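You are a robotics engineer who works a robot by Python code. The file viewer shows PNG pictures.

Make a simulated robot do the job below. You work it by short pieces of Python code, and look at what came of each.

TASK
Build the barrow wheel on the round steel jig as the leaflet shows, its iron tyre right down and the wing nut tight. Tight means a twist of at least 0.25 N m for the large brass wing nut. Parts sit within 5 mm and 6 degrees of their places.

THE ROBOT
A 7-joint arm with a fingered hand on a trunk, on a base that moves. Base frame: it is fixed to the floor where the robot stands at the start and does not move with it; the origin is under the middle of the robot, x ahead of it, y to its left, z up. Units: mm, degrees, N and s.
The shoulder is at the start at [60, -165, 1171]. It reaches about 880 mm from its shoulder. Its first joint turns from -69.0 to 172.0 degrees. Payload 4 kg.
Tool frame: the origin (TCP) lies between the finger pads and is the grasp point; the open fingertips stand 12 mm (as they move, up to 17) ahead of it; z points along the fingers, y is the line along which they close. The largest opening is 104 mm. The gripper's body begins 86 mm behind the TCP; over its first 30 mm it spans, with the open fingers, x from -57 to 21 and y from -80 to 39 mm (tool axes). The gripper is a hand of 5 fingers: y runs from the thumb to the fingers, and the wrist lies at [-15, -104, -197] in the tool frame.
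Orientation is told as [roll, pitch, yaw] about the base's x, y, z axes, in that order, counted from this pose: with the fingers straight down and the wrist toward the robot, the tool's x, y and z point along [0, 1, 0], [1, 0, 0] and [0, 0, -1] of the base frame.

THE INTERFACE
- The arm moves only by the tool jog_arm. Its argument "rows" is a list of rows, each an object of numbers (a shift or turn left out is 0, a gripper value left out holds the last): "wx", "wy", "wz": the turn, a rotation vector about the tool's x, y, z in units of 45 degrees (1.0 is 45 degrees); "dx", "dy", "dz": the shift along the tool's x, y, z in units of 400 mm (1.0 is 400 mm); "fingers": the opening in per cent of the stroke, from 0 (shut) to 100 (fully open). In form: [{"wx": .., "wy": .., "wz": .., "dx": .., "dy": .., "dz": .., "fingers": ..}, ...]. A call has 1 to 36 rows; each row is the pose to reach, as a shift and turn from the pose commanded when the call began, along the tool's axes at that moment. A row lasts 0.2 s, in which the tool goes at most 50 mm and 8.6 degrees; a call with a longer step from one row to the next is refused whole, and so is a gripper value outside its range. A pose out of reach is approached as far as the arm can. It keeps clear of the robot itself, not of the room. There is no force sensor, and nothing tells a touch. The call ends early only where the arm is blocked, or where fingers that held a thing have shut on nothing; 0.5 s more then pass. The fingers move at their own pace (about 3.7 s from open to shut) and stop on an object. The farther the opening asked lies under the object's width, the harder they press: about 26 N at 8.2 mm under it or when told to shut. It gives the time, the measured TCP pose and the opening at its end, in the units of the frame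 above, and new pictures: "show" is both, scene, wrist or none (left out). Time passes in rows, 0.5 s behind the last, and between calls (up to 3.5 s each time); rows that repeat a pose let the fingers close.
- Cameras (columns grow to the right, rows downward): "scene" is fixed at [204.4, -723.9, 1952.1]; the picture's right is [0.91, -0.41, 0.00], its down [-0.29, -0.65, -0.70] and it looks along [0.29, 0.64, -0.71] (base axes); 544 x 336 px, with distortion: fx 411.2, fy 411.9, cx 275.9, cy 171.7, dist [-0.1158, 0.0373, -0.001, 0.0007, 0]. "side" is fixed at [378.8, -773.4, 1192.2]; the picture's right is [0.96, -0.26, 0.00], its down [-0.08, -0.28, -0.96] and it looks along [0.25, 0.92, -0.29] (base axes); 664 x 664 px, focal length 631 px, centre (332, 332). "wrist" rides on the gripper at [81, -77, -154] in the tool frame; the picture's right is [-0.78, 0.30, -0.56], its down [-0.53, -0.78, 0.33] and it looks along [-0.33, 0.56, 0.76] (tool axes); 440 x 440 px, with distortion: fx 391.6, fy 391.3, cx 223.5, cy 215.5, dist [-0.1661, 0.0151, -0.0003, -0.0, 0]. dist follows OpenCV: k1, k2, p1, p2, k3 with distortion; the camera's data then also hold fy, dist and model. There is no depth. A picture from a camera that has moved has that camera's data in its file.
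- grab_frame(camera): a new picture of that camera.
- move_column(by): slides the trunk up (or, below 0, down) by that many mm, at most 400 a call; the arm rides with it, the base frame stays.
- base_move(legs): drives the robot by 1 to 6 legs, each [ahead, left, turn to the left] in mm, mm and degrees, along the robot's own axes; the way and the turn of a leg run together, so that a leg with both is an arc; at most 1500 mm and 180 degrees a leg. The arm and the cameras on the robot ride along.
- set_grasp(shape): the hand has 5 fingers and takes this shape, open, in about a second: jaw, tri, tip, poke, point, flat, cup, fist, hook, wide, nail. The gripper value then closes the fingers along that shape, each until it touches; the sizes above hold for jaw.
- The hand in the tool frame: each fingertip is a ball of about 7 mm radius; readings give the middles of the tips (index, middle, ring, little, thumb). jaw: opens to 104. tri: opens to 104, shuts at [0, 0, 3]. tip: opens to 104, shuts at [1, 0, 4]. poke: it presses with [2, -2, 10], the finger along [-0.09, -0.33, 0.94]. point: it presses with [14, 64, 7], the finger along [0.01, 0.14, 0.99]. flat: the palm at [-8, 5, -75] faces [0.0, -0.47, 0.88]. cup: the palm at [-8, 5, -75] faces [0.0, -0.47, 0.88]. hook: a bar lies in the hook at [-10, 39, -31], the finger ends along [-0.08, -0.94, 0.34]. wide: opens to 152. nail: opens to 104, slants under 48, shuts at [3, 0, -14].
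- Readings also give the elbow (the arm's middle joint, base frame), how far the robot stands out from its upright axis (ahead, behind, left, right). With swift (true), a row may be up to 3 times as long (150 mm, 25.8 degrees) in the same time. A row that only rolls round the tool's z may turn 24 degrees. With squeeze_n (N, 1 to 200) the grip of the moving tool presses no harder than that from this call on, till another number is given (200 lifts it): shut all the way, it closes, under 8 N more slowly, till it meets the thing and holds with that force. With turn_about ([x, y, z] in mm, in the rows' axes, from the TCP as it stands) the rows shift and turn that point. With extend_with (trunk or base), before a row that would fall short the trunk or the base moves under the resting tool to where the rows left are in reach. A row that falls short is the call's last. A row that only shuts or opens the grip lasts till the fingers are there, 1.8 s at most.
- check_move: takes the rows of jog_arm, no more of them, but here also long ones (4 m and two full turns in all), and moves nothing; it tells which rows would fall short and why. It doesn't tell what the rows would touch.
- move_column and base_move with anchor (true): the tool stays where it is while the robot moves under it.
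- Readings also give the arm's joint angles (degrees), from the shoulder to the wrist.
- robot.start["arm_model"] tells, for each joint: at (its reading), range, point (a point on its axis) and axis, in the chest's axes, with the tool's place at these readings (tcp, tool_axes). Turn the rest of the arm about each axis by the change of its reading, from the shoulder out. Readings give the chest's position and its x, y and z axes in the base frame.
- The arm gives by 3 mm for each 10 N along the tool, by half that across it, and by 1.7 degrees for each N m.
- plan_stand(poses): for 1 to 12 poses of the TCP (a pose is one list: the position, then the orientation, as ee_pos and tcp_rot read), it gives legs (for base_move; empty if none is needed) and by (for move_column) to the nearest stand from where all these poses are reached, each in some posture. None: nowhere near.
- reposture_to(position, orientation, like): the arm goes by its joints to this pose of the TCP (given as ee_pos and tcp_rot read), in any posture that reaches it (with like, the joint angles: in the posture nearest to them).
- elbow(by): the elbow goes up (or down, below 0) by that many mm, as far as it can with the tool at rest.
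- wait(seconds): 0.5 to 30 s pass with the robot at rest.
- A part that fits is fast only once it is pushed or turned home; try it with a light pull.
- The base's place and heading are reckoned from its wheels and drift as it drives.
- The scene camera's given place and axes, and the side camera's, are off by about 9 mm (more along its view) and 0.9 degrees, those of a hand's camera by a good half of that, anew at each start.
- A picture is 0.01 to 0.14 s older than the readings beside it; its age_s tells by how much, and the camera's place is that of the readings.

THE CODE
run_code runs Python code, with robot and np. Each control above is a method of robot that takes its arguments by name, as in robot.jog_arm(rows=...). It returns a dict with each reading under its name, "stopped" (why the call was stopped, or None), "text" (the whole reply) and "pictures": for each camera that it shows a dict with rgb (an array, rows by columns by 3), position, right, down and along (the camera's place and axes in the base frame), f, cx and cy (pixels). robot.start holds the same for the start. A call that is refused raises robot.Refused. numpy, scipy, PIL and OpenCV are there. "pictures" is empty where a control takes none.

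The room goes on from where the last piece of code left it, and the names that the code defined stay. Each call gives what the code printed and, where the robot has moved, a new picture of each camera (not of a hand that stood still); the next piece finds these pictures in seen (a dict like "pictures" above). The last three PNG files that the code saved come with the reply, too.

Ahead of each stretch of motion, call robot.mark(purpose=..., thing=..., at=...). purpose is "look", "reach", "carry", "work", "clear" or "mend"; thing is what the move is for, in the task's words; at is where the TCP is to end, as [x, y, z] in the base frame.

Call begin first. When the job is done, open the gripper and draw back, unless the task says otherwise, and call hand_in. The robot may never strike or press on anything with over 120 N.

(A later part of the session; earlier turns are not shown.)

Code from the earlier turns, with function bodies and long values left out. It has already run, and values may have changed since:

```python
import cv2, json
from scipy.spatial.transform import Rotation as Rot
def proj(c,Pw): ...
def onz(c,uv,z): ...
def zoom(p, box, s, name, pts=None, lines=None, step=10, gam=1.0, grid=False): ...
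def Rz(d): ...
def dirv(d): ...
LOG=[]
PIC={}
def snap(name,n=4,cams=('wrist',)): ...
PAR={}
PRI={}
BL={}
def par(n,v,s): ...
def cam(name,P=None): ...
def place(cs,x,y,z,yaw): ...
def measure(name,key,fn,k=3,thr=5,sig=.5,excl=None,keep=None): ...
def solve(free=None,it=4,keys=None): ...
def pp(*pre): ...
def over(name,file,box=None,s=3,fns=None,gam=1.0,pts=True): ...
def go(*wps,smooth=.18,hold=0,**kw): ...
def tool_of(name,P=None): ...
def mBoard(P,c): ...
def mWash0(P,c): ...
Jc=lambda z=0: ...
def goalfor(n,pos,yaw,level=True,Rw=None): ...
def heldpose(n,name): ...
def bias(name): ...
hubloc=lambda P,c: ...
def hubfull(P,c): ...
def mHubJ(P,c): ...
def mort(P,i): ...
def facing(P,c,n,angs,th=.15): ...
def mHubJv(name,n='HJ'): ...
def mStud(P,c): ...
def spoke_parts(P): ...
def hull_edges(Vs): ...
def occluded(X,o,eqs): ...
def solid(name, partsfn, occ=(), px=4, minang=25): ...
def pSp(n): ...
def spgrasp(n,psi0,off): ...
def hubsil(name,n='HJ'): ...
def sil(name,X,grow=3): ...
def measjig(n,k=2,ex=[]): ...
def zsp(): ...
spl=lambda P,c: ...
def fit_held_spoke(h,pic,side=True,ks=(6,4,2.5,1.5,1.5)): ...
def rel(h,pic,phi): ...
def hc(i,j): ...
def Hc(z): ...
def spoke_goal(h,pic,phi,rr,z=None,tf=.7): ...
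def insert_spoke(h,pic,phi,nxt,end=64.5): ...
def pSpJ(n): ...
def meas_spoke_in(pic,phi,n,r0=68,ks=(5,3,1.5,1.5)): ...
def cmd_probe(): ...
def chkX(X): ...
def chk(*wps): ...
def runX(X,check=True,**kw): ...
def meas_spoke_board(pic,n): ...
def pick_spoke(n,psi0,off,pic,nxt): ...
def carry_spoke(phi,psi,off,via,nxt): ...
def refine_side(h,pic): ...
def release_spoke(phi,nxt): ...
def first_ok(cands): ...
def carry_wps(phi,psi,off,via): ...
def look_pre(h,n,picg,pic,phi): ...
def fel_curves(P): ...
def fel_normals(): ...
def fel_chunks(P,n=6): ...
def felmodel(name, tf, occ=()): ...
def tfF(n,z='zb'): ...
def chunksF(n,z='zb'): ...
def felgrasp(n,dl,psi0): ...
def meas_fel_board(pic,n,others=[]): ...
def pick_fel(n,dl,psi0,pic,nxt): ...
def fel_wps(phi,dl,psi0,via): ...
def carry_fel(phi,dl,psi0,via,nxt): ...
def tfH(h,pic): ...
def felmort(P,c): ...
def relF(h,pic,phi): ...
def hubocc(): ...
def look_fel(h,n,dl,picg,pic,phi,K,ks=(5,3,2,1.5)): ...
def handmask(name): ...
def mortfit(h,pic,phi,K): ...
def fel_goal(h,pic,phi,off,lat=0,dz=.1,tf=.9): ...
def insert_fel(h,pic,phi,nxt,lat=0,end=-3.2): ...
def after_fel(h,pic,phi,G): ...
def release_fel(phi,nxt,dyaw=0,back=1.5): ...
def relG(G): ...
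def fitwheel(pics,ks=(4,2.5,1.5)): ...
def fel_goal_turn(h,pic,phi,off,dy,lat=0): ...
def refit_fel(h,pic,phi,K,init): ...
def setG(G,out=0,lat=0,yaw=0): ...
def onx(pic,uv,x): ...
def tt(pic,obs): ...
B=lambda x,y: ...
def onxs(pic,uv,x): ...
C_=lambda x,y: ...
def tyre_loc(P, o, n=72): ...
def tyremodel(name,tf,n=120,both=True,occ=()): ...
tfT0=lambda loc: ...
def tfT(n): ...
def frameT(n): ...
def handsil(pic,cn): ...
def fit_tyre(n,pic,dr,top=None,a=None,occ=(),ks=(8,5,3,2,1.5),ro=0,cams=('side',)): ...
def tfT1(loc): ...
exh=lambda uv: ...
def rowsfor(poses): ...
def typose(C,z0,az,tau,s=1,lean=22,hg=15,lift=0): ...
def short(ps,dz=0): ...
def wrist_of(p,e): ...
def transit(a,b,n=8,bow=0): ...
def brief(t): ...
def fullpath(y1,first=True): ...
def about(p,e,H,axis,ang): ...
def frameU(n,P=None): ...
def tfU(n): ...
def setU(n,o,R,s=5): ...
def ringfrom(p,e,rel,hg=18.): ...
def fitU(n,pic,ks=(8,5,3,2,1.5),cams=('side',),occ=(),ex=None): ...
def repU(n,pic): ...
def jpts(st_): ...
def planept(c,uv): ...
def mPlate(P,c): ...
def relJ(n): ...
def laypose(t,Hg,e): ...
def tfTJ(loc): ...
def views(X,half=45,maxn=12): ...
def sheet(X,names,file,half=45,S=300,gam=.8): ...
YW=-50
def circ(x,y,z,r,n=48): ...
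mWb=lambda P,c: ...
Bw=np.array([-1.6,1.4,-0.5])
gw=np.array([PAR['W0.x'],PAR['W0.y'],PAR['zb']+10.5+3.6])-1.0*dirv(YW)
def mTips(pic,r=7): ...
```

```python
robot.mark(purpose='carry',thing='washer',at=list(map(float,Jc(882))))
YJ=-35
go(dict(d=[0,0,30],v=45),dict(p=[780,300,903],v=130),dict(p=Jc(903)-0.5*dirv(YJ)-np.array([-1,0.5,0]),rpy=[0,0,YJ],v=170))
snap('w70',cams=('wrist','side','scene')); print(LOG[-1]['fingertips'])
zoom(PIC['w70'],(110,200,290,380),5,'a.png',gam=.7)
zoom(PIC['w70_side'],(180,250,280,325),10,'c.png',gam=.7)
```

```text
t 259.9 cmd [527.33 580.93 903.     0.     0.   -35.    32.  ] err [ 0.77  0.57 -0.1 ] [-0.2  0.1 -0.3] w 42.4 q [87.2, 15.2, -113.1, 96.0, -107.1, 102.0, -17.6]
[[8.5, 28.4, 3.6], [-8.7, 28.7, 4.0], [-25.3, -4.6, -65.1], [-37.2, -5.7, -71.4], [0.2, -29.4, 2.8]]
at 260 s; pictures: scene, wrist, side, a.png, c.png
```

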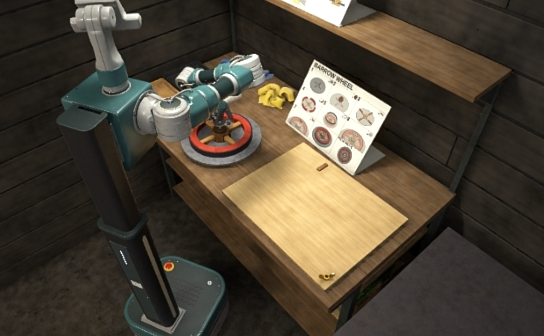

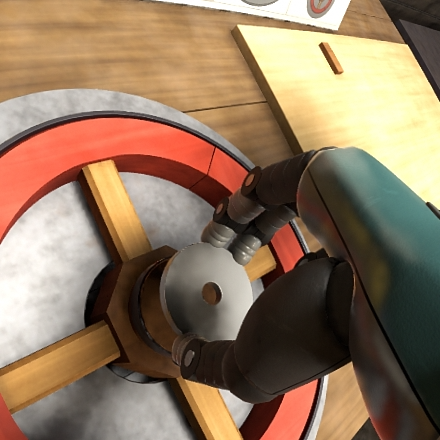

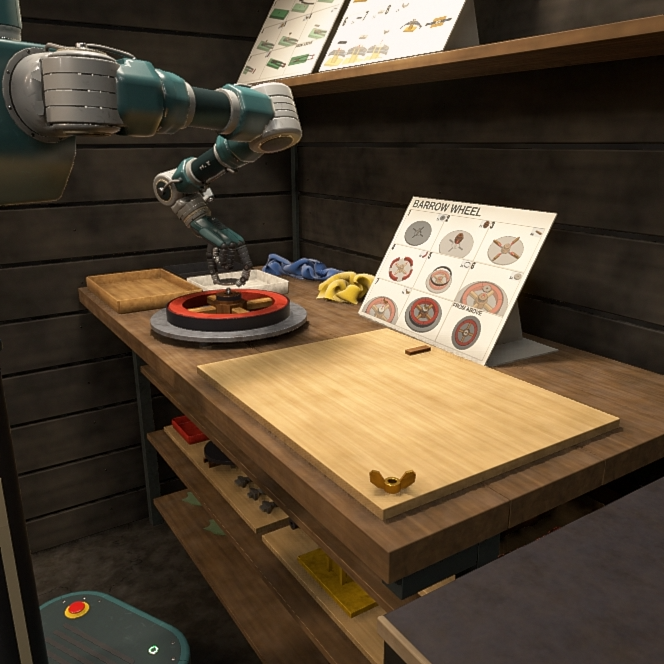

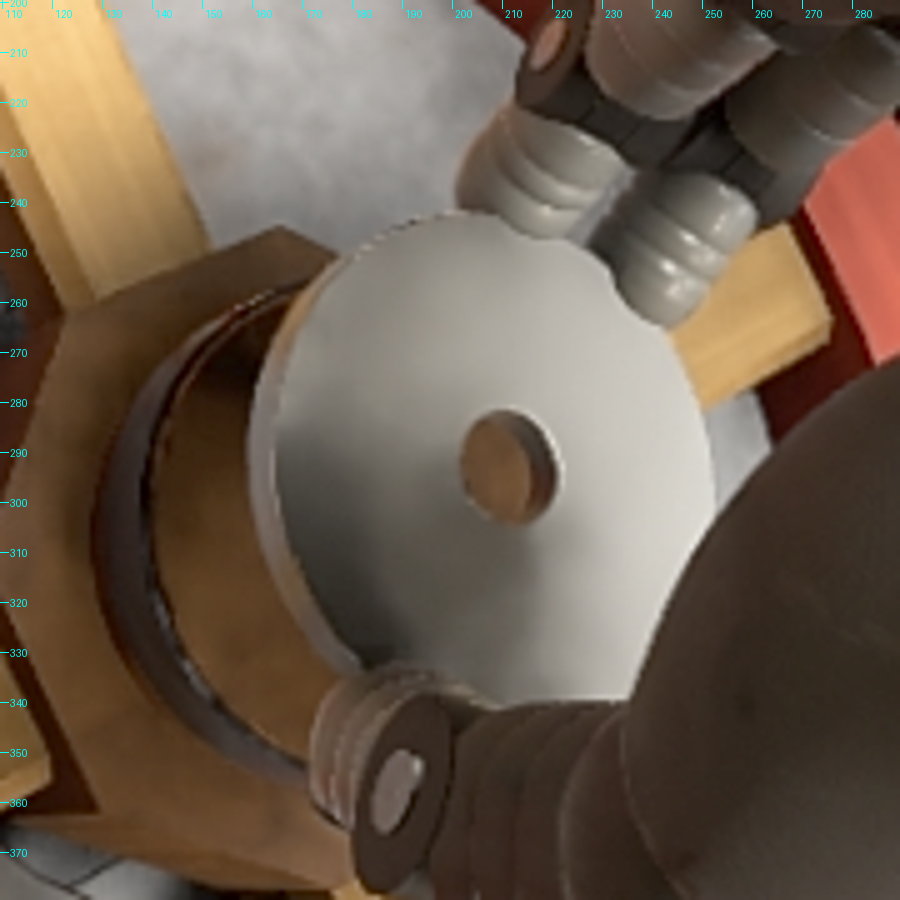

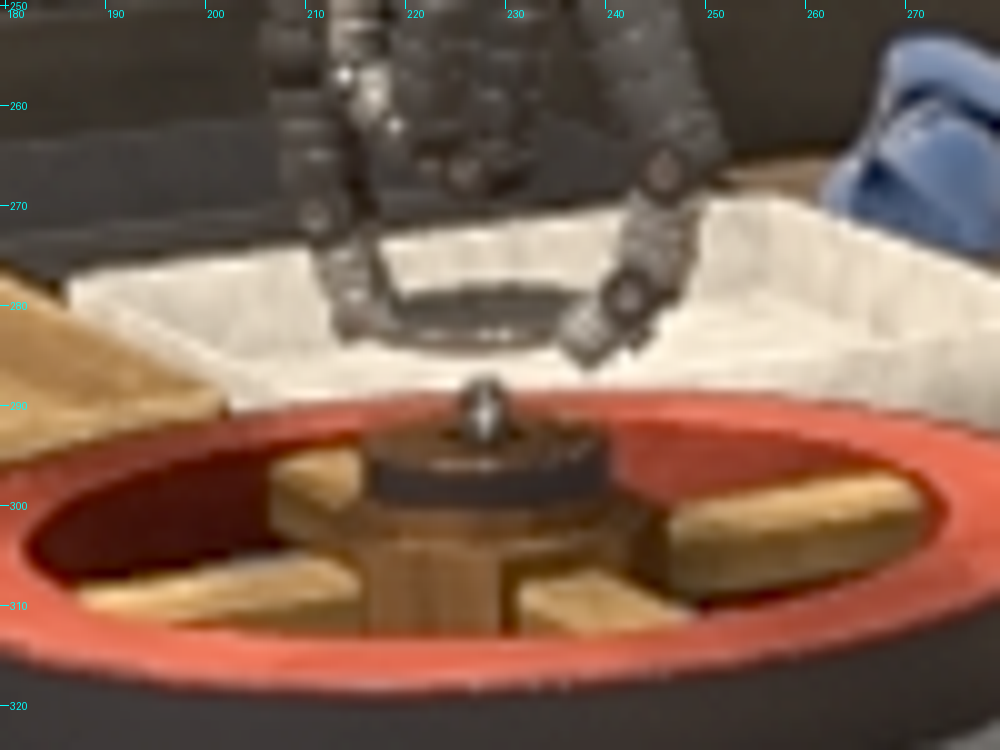

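```python
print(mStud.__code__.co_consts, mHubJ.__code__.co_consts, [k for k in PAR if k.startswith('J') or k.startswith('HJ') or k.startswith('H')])
print([k for k in BL if 'tud' in k[1]])
par('TJ.x',Jc(0)[0],1.5); par('TJ.y',Jc(0)[1],1.5)
def tfTJ(loc): return lambda P,c: place(loc(P,c),P['TJ.x'],P['TJ.y'],P['zj'],0)
wex=[np.array([[207+56*np.cos(t),295+62*np.sin(t)] for t in np.linspace(0,2*np.pi,20)],np.float32)]
for k in (3,2,1.5,1.5):
    for pic,ex in (('w66',None),('w70',wex)):
        measure(pic,'board',mBoard,k=k,excl=ex); measure(pic,'jig',mPlate,k=k,excl=ex); measure(pic,'TJ',tyremodel(pic,tfTJ,both=False),k=min(k,1.5),excl=ex,thr=8); measure(pic,'hubJ',mHubJv(pic),k=min(k,2),excl=ex)
    solve(['w66:','w70:','TJ.'])
pp('TJ.'); print(Jc(0),bias('w70'))
over('w70','a.png',(0,60,330,440),3,fns=[mPlate,tyremodel('w70',tfTJ),mHubJv('w70'),mStud],gam=.7)
over('w66','b.png',(170,90,300,220),7,fns=[mHubJv('w66'),mStud],gam=.7)
```

```text
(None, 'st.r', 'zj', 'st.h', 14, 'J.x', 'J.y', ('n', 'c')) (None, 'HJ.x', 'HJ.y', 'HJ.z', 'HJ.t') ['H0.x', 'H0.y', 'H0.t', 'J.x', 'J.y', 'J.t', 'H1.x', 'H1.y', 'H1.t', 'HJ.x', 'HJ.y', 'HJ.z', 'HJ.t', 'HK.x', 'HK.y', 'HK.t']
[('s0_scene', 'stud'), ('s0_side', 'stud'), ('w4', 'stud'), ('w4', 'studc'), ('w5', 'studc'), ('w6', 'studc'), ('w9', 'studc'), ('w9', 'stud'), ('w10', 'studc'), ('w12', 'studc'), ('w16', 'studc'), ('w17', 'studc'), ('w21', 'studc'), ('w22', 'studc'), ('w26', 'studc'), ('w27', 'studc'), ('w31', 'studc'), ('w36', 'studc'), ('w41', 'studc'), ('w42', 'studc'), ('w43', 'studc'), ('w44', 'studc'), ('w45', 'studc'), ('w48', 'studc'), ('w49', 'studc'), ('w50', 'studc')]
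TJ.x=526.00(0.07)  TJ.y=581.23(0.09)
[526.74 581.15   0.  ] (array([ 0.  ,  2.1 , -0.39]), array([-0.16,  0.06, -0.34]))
at 260 s; pictures: a.png, b.png
```

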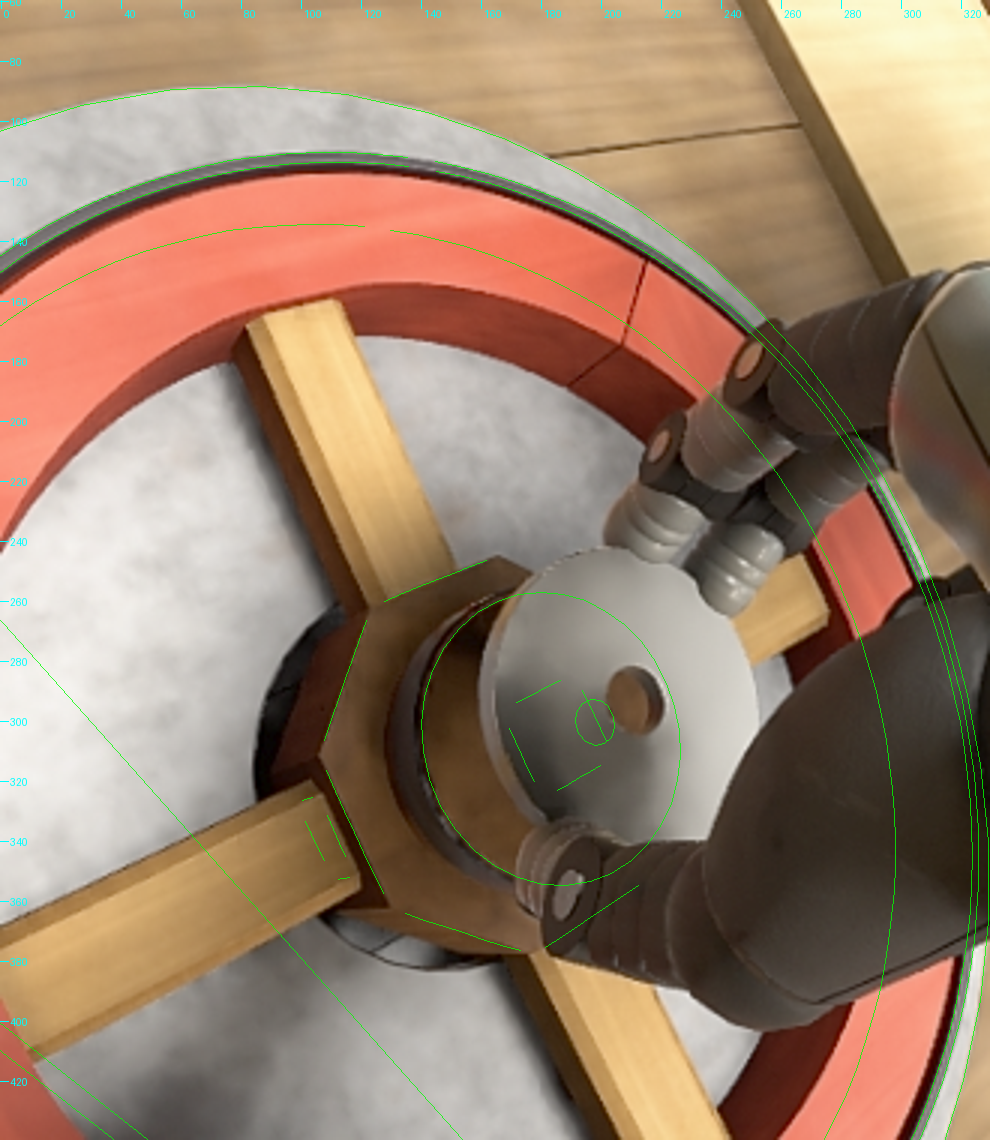

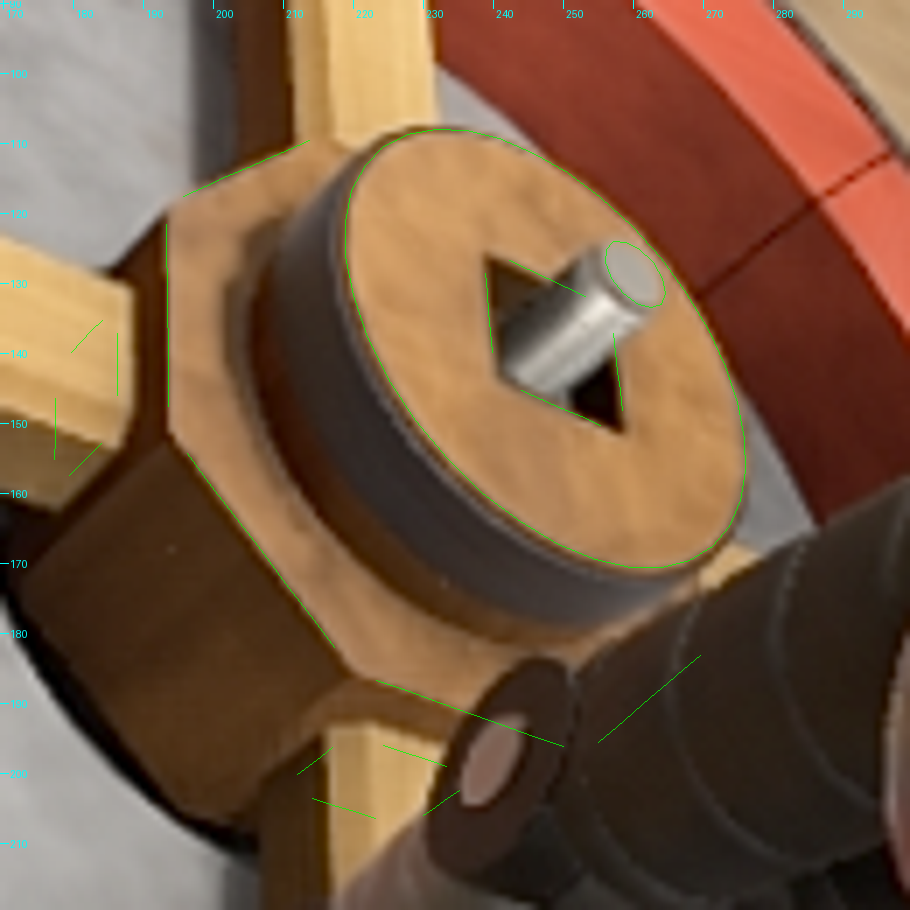

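```python
def mWa(n):
    def fn(P,c):
        x,y,z=P[n+'.x'],P[n+'.y'],P[n+'.z']; d=c['position'][:2]-[x,y]; a0=np.arctan2(d[1],d[0])
        def ar(z,r,a1,a2,m): t=a0+np.radians(np.linspace(a1,a2,m)); return np.c_[x+r*np.cos(t),y+r*np.sin(t),np.full(m,z)]
        return [ar(z,P['wa.r'],95,265,30),ar(z-5,P['wa.r'],-85,85,30),ar(z,P['wa.i'],0,360,17)]
    return fn
def fitWa(n,pic,p,sz=.3,ks=(3,2,1.5)):
    for k_,v_,s_ in zip('xyz',p,(3,3,sz)): par(n+'.'+k_,v_,s_); PAR[n+'.'+k_]=v_
    for k in ks: measure(pic,n,mWa(n),k=k); solve([n+'.'])
    X=np.array([PAR[n+'.'+k_] for k_ in 'xyz']); pt,Rt=tool_of(pic); print(n,X,'in tool',Rt.T@(X-pt)); return X
fitWa('v69','w69',[PAR['W0.x'],PAR['W0.y'],PAR['zb']+13],.15)
pt,Rt_=tool_of('w70'); X70=fitWa('v70','w70',pt+Rt_@np.array([0,.5,.9]),.15)
print(X70-Jc(X70[2]))
over('w70','a.png',(120,220,280,380),6,fns=[mWa('v70'),mHubJv('w70'),mStud],gam=.7)
over('w70_side','c.png',(195,265,265,310),14,fns=[mWa('v70'),mStud],gam=.7)
```

```text
v69 [828.23 247.29 827.1 ] in tool [0.17 0.86 0.79]
v70 [528.09 582.55 901.67] in tool [0.04 0.9  0.93]
[1.35 1.4  0.  ]
at 260 s; pictures: a.png, c.png
```

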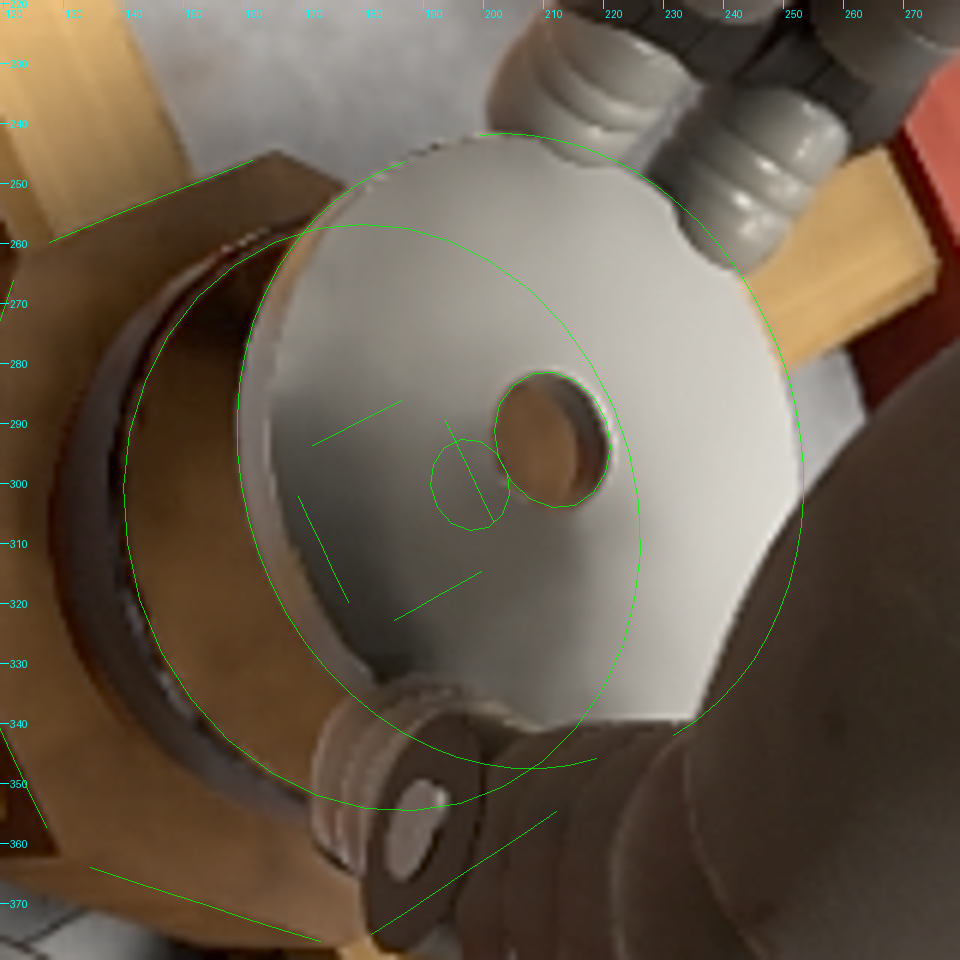

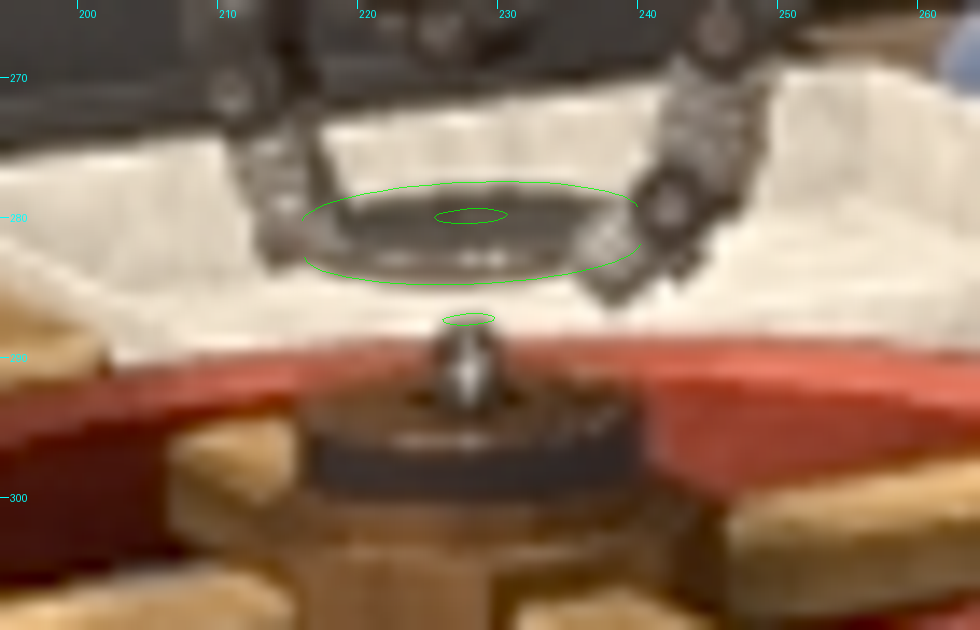

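```python
def fixcam(pic,ex=None,hub=True):
    for k in (3,2,1.5):
        measure(pic,'board',mBoard,k=k,excl=ex); measure(pic,'jig',mPlate,k=k,excl=ex)
        if k<3:
            measure(pic,'TJ',tyremodel(pic,tfTJ,both=False),k=1.5,excl=ex,thr=8)
        if hub: measure(pic,'hubJ',mHubJv(pic),k=min(k,2),excl=ex)
        solve([pic+':'])
    print('bias',bias(pic))
go(dict(d=[-1.35,-1.4,-9.3],v=20))
snap('w71',cams=('wrist','side')); fixcam('w71',wex)
pt,Rt_=tool_of('w71'); X71=fitWa('v71','w71',pt+Rt_@np.array([0,.9,.9]),.15); print(X71-Jc(X71[2]))
over('w71','a.png',(180,260,245,325),14,fns=[mWa('v71'),mStud],gam=.6)
zoom(PIC['w71'],(180,260,245,325),14,'b.png',gam=.6)
```

```text
t 261.2 cmd [525.98 579.53 893.7    0.     0.   -35.    32.  ] err [1.42 1.27 1.3 ] [-0.2  0.1 -0.3] w 42.9 q [86.3, 15.0, -113.6, 95.7, -107.8, 101.4, -17.3]
bias (array([0.24, 2.25, 0.25]), array([-0.18,  0.11, -0.29]))
v71 [526.87 580.99 893.03] in tool [-0.28  0.98  0.92]
[ 0.12 -0.15  0.  ]
at 261 s; pictures: scene, wrist, side, a.png, b.png
```

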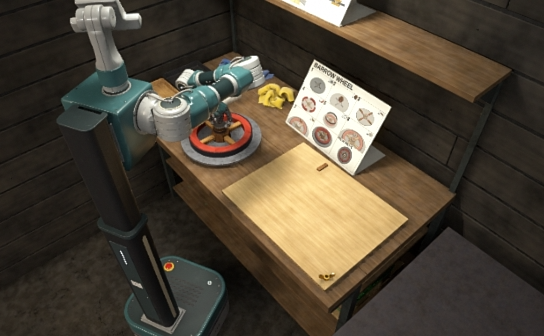

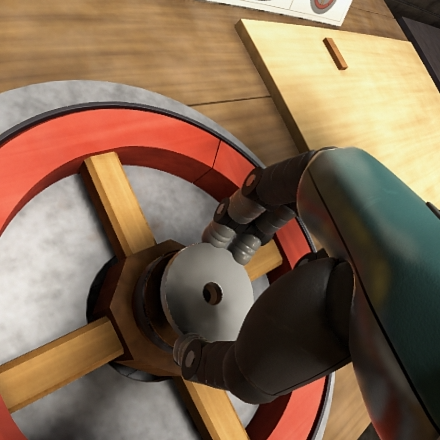

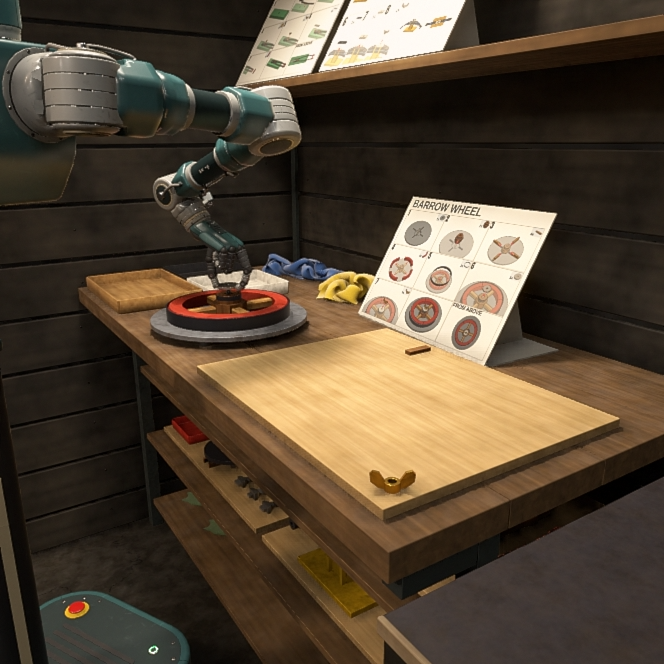

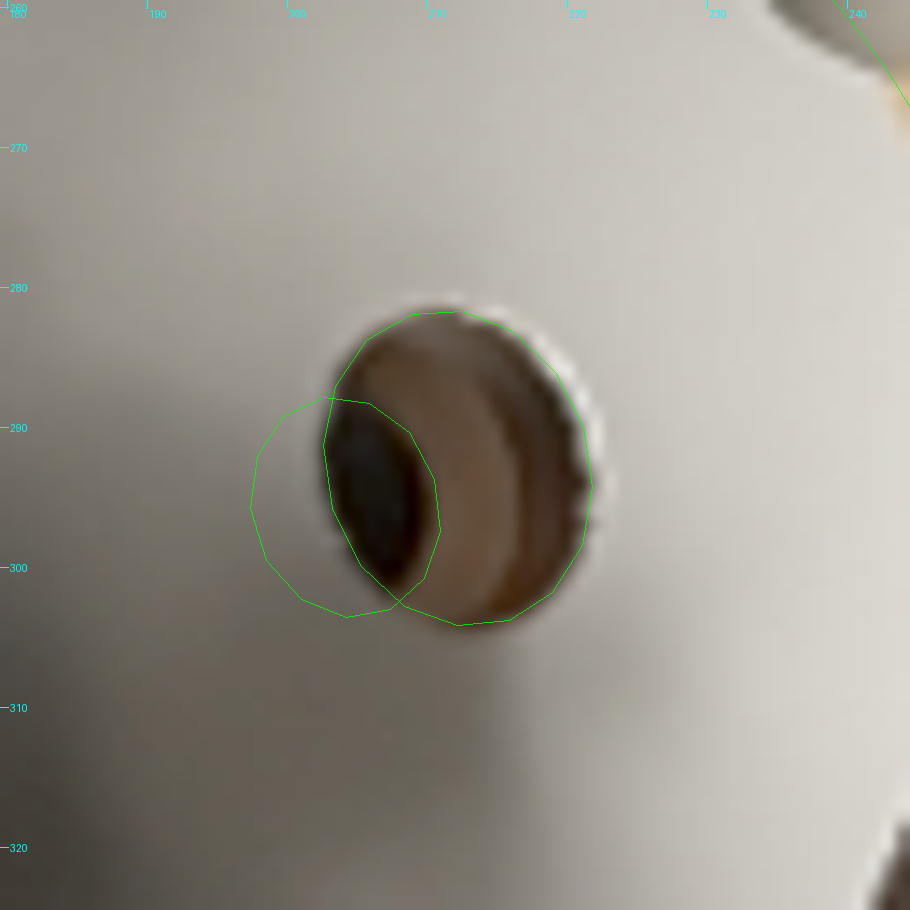

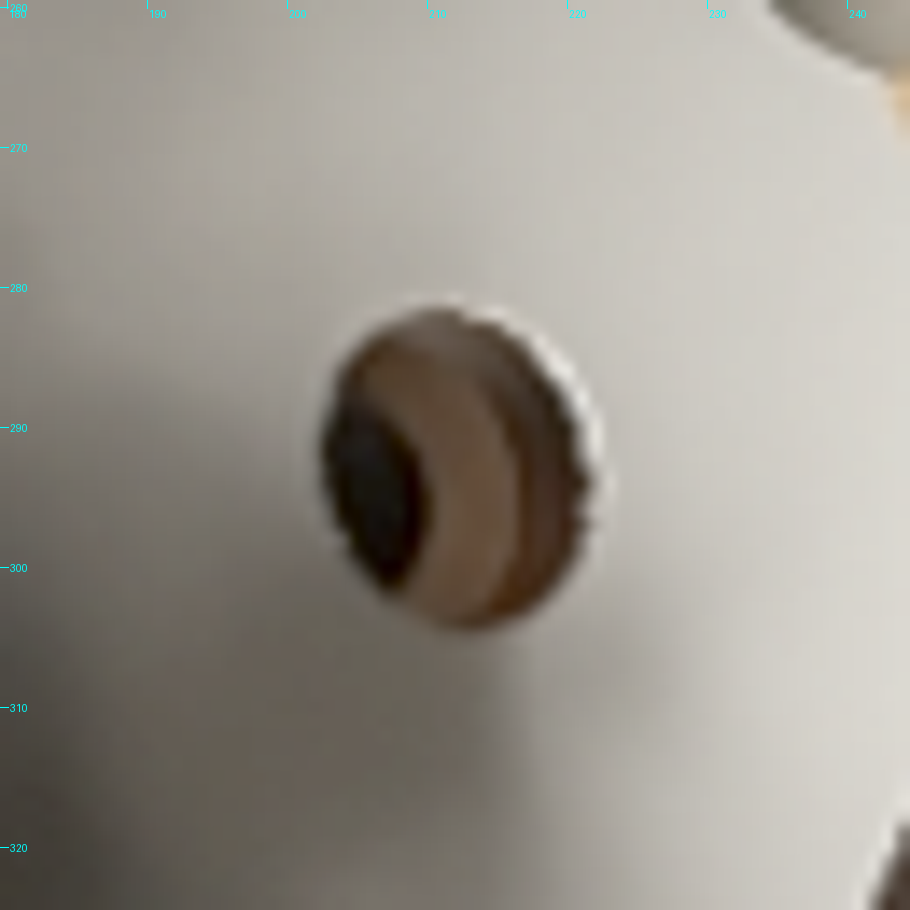

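```python
go(dict(d=[0,0.2,-11.5],v=15))
snap('w72',cams=('wrist','side')); fixcam('w72',wex); print(LOG[-1]['fingertips'])
pt,Rt_=tool_of('w72'); X72=fitWa('v72','w72',pt+Rt_@np.array([0,.9,.9]),.15); print(X72-Jc(X72[2]))
over('w72','a.png',(130,220,280,370),6,fns=[mWa('v72'),mStud],gam=.6)
zoom(PIC['w72_side'],(195,265,265,310),14,'c.png',gam=.7)
```

```text
t 262.9 cmd [525.98 579.73 882.2    0.     0.   -35.    32.  ] err [0.52 2.17 3.2 ] [-0.1 -0.2 -0.3] w 43.3 q [85.3, 14.4, -114.2, 94.4, -108.5, 100.8, -17.2]
bias (array([-0.41,  2.69,  2.08]), array([-0.12, -0.23, -0.38]))
[[8.5, 28.4, 3.6], [-9.8, 28.9, 3.2], [-25.3, -4.6, -65.1], [-37.2, -5.7, -71.4], [0.2, -29.4, 2.8]]
v72 [526.25 581.76 883.42] in tool [-0.14  0.93  0.87]
[-0.49  0.62  0.  ]
at 263 s; pictures: scene, wrist, side, a.png, c.png
```

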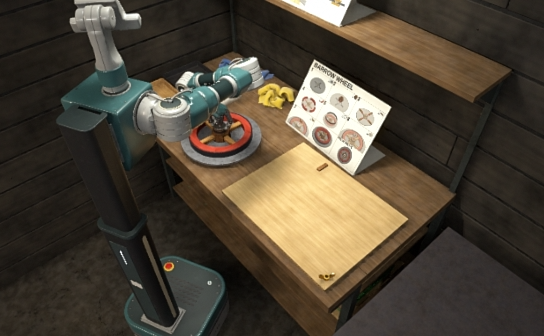

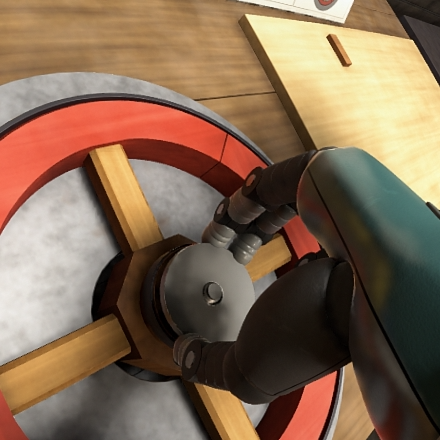

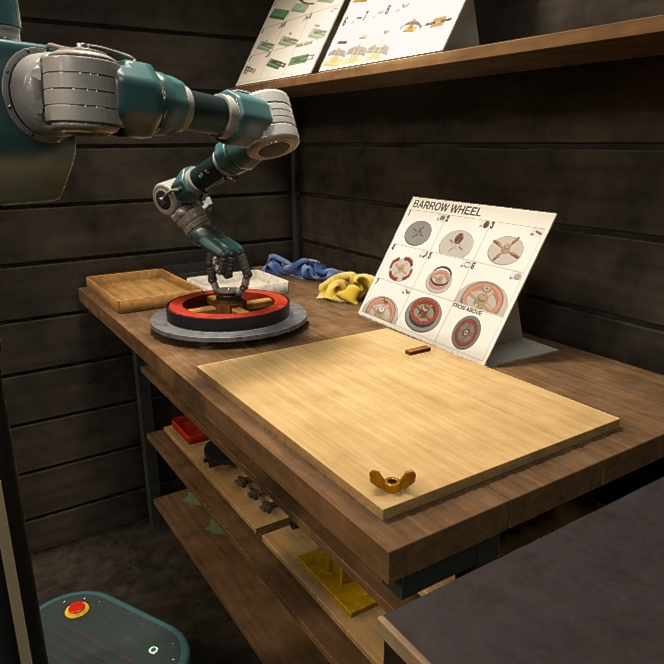

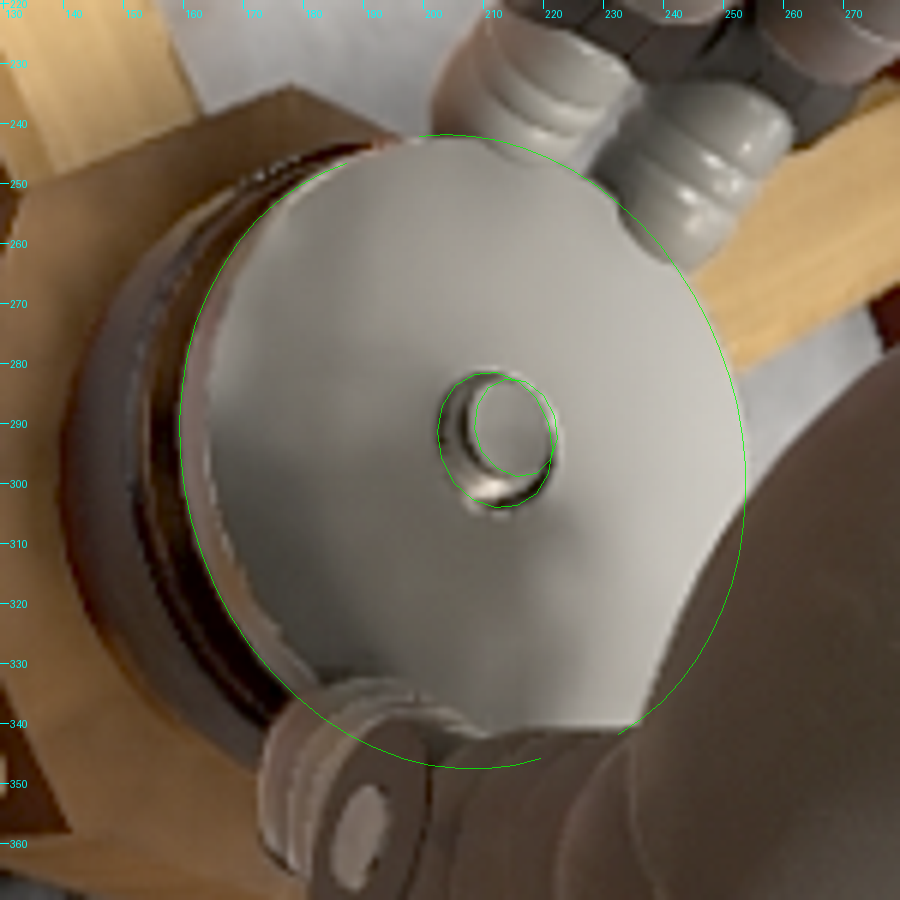

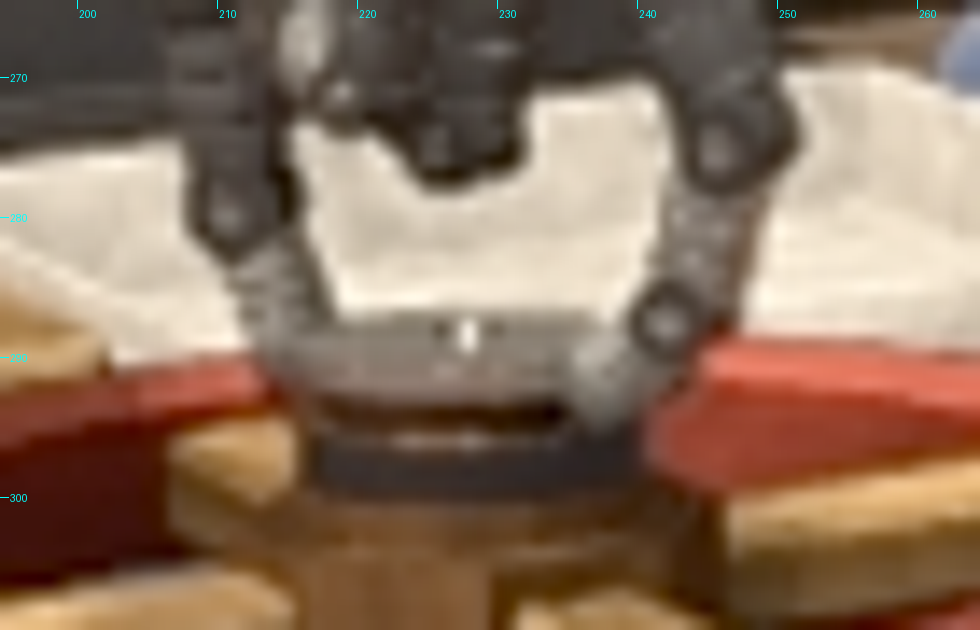

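```python
zoom(PIC['w72_side'],(360,455,425,505),16,'a.png',gam=.8)
zoom(PIC['w34'],(288,0,338,50),18,'b.png',gam=.8)
zoom(PIC['w20'],(305,345,375,420),13,'c.png',gam=.8)
```

```text
at 263 s; pictures: a.png, b.png, c.png
```

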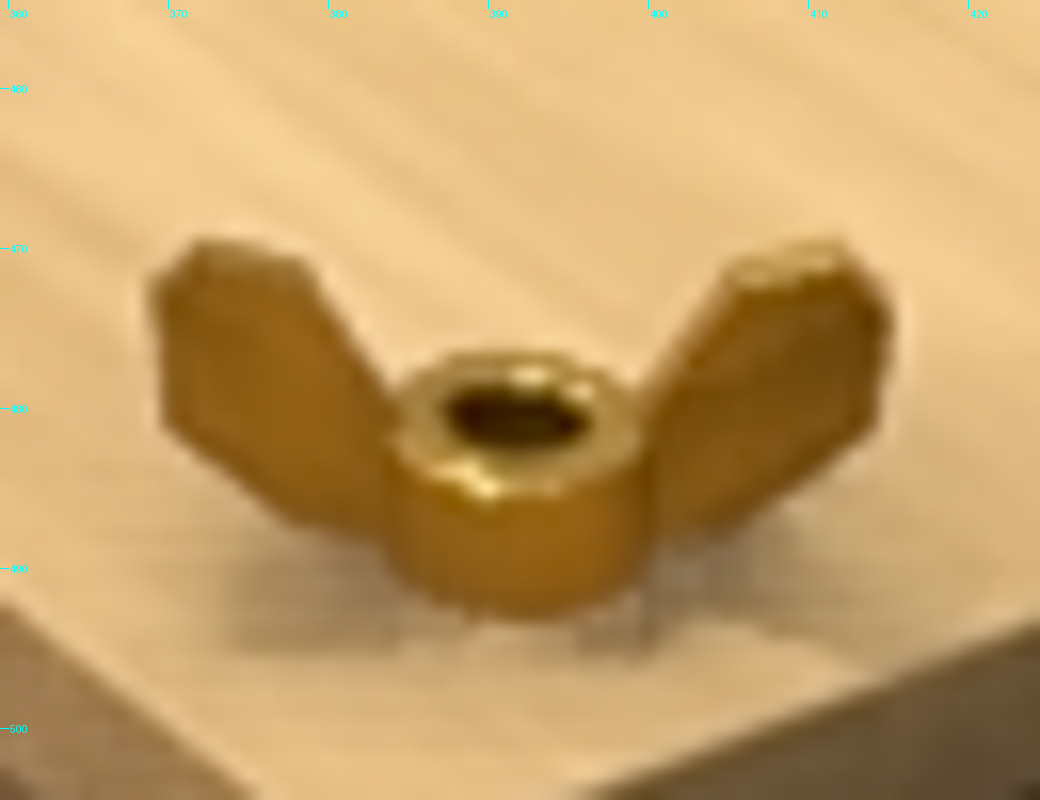

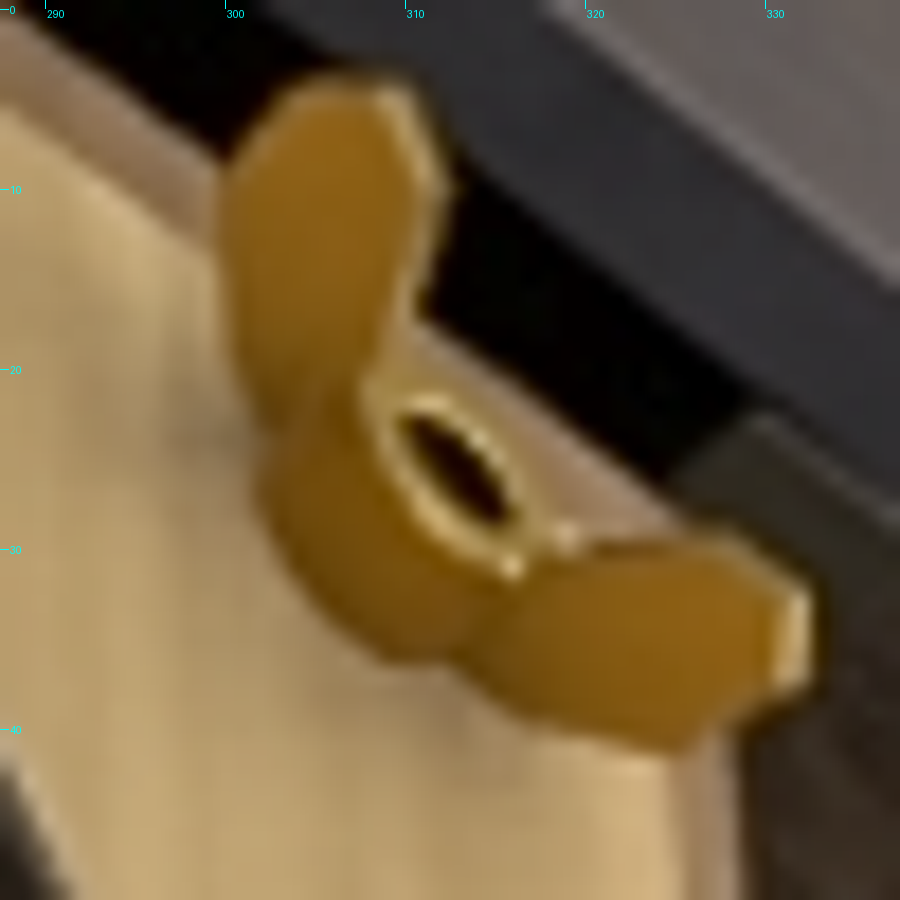

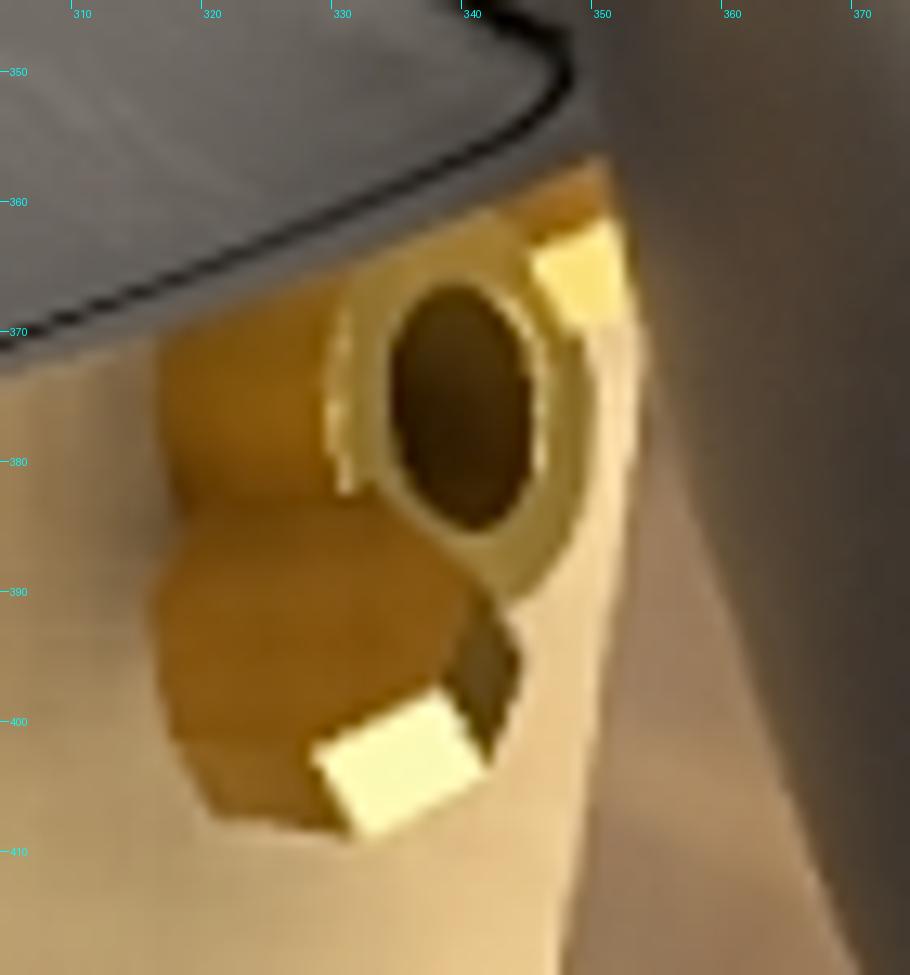

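```python
WG=[(8.5,2),(16,3.5),(25,11.5),(26.3,20),(22.5,24.5),(16,23),(8.5,10.5)]
for i,(s_,z_) in enumerate(WG): par('nu.s%d'%i,s_,1.0 if 0<i<6 else .1); par('nu.z%d'%i,z_,1.0)
par('nu.r',9.5,.7); par('nu.h',11,1); par('nu.t',2,.5); par('nu.i',5,.3)
def nutframe(n,P=None):
    P=PAR if P is None else P
    return np.array([P[n+'.x'],P[n+'.y'],P[n+'.z']]),Rot.from_euler('ZYX',[P[n+'.a'],P[n+'.p'],P[n+'.q']],degrees=True).as_matrix()
def nutloc(P,dloc):
    W_=np.array([[P['nu.s%d'%i],P['nu.z%d'%i]] for i in range(7)]); r,h,t=P['nu.r'],P['nu.h'],P['nu.t']
    V_=[np.array([[sg*w[0],sy*t,w[1]] for sy in (1,-1) for w in W_]) for sg in (1,-1)]
    th_=np.linspace(0,2*np.pi,24,endpoint=False)+dloc
    V_.append(np.r_[np.c_[r*np.cos(th_),r*np.sin(th_),0*th_],np.c_[r*np.cos(th_),r*np.sin(th_),0*th_+h]])
    return V_
def nutmodel(pic,n,hole=True,step=2.0):
    c=cam(pic); o,R=nutframe(n); cl=R.T@(c['position']-o); dl_=np.arctan2(cl[1],cl[0]); V_=nutloc(PAR,dl_)
    Q=[proj(c,v@R.T+o).astype(np.float32) for v in V_]; Hs=[cv2.convexHull(q,returnPoints=False)[:,0] for q in Q]; E=[]
    for j in range(3):
        for a_,b_ in zip(Hs[j],np.roll(Hs[j],1)):
            L=np.linalg.norm(Q[j][a_]-Q[j][b_]); m=max(2,int(L/step)); ts=(np.arange(m)+.5)/m
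            ts=[t for t in ts if all(cv2.pointPolygonTest(Q[k][Hs[k]],tuple(map(float,Q[j][a_]*(1-t)+Q[j][b_]*t)),True)<-.7 for k in range(3) if k!=j)]
            if len(ts)>=2: E.append((j,a_,b_,np.array(ts)[:,None]))
    def fn(P,c_):
        o,R=nutframe(n,P); V_=nutloc(P,dl_); out=[(V_[j][a_]*(1-ts)+V_[j][b_]*ts)@R.T+o for j,a_,b_,ts in E]
        if hole: out.append(circ(0,0,P['nu.h'],P['nu.i'],14)@R.T+o)
        return out
    return fn
def setN(n,p,a,sz=.05,sr=.05,sxy=3,pq=(0,0)):
    for k_,v_,s_ in zip('xyzapq',(*p,a,*pq),(sxy,sxy,sz,10,sr,sr)): par(n+'.'+k_,v_,s_); PAR[n+'.'+k_]=v_; PRI[n+'.'+k_]=type(PRI[n+'.'+k_])((v_,s_)) if isinstance(PRI[n+'.'+k_],(tuple,list)) else PRI[n+'.'+k_]
print(PRI['nu.r'])
print(onz(cam('w20'),np.array([340.,376]),PAR['zb']+11),onz(cam('w72_side'),np.array([391.8,480.4]),PAR['zb']+11),onz(cam('w34'),np.array([312.8,25.5]),PAR['zb']+11))
print(onz(cam('w20'),np.array([335.3,403.2]),PAR['zb']+22.3))
setN('N0',[607,-186,PAR['zb']],-10)
over('w72_side','a.png',(360,455,425,505),14,fns=[nutmodel('w72_side','N0')])
over('w34','b.png',(288,0,338,50),16,fns=[nutmodel('w34','N0')])
over('w20','c.png',(305,345,375,420),11,fns=[nutmodel('w20','N0')])
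```

```text
(9.5, 0.7)
[ 603.3  -186.78  825.12] [ 603.93 -185.52  825.12] [ 603.98 -186.    825.12]
[ 580.67 -179.53  836.42]
at 263 s; pictures: a.png, b.png, c.png
```

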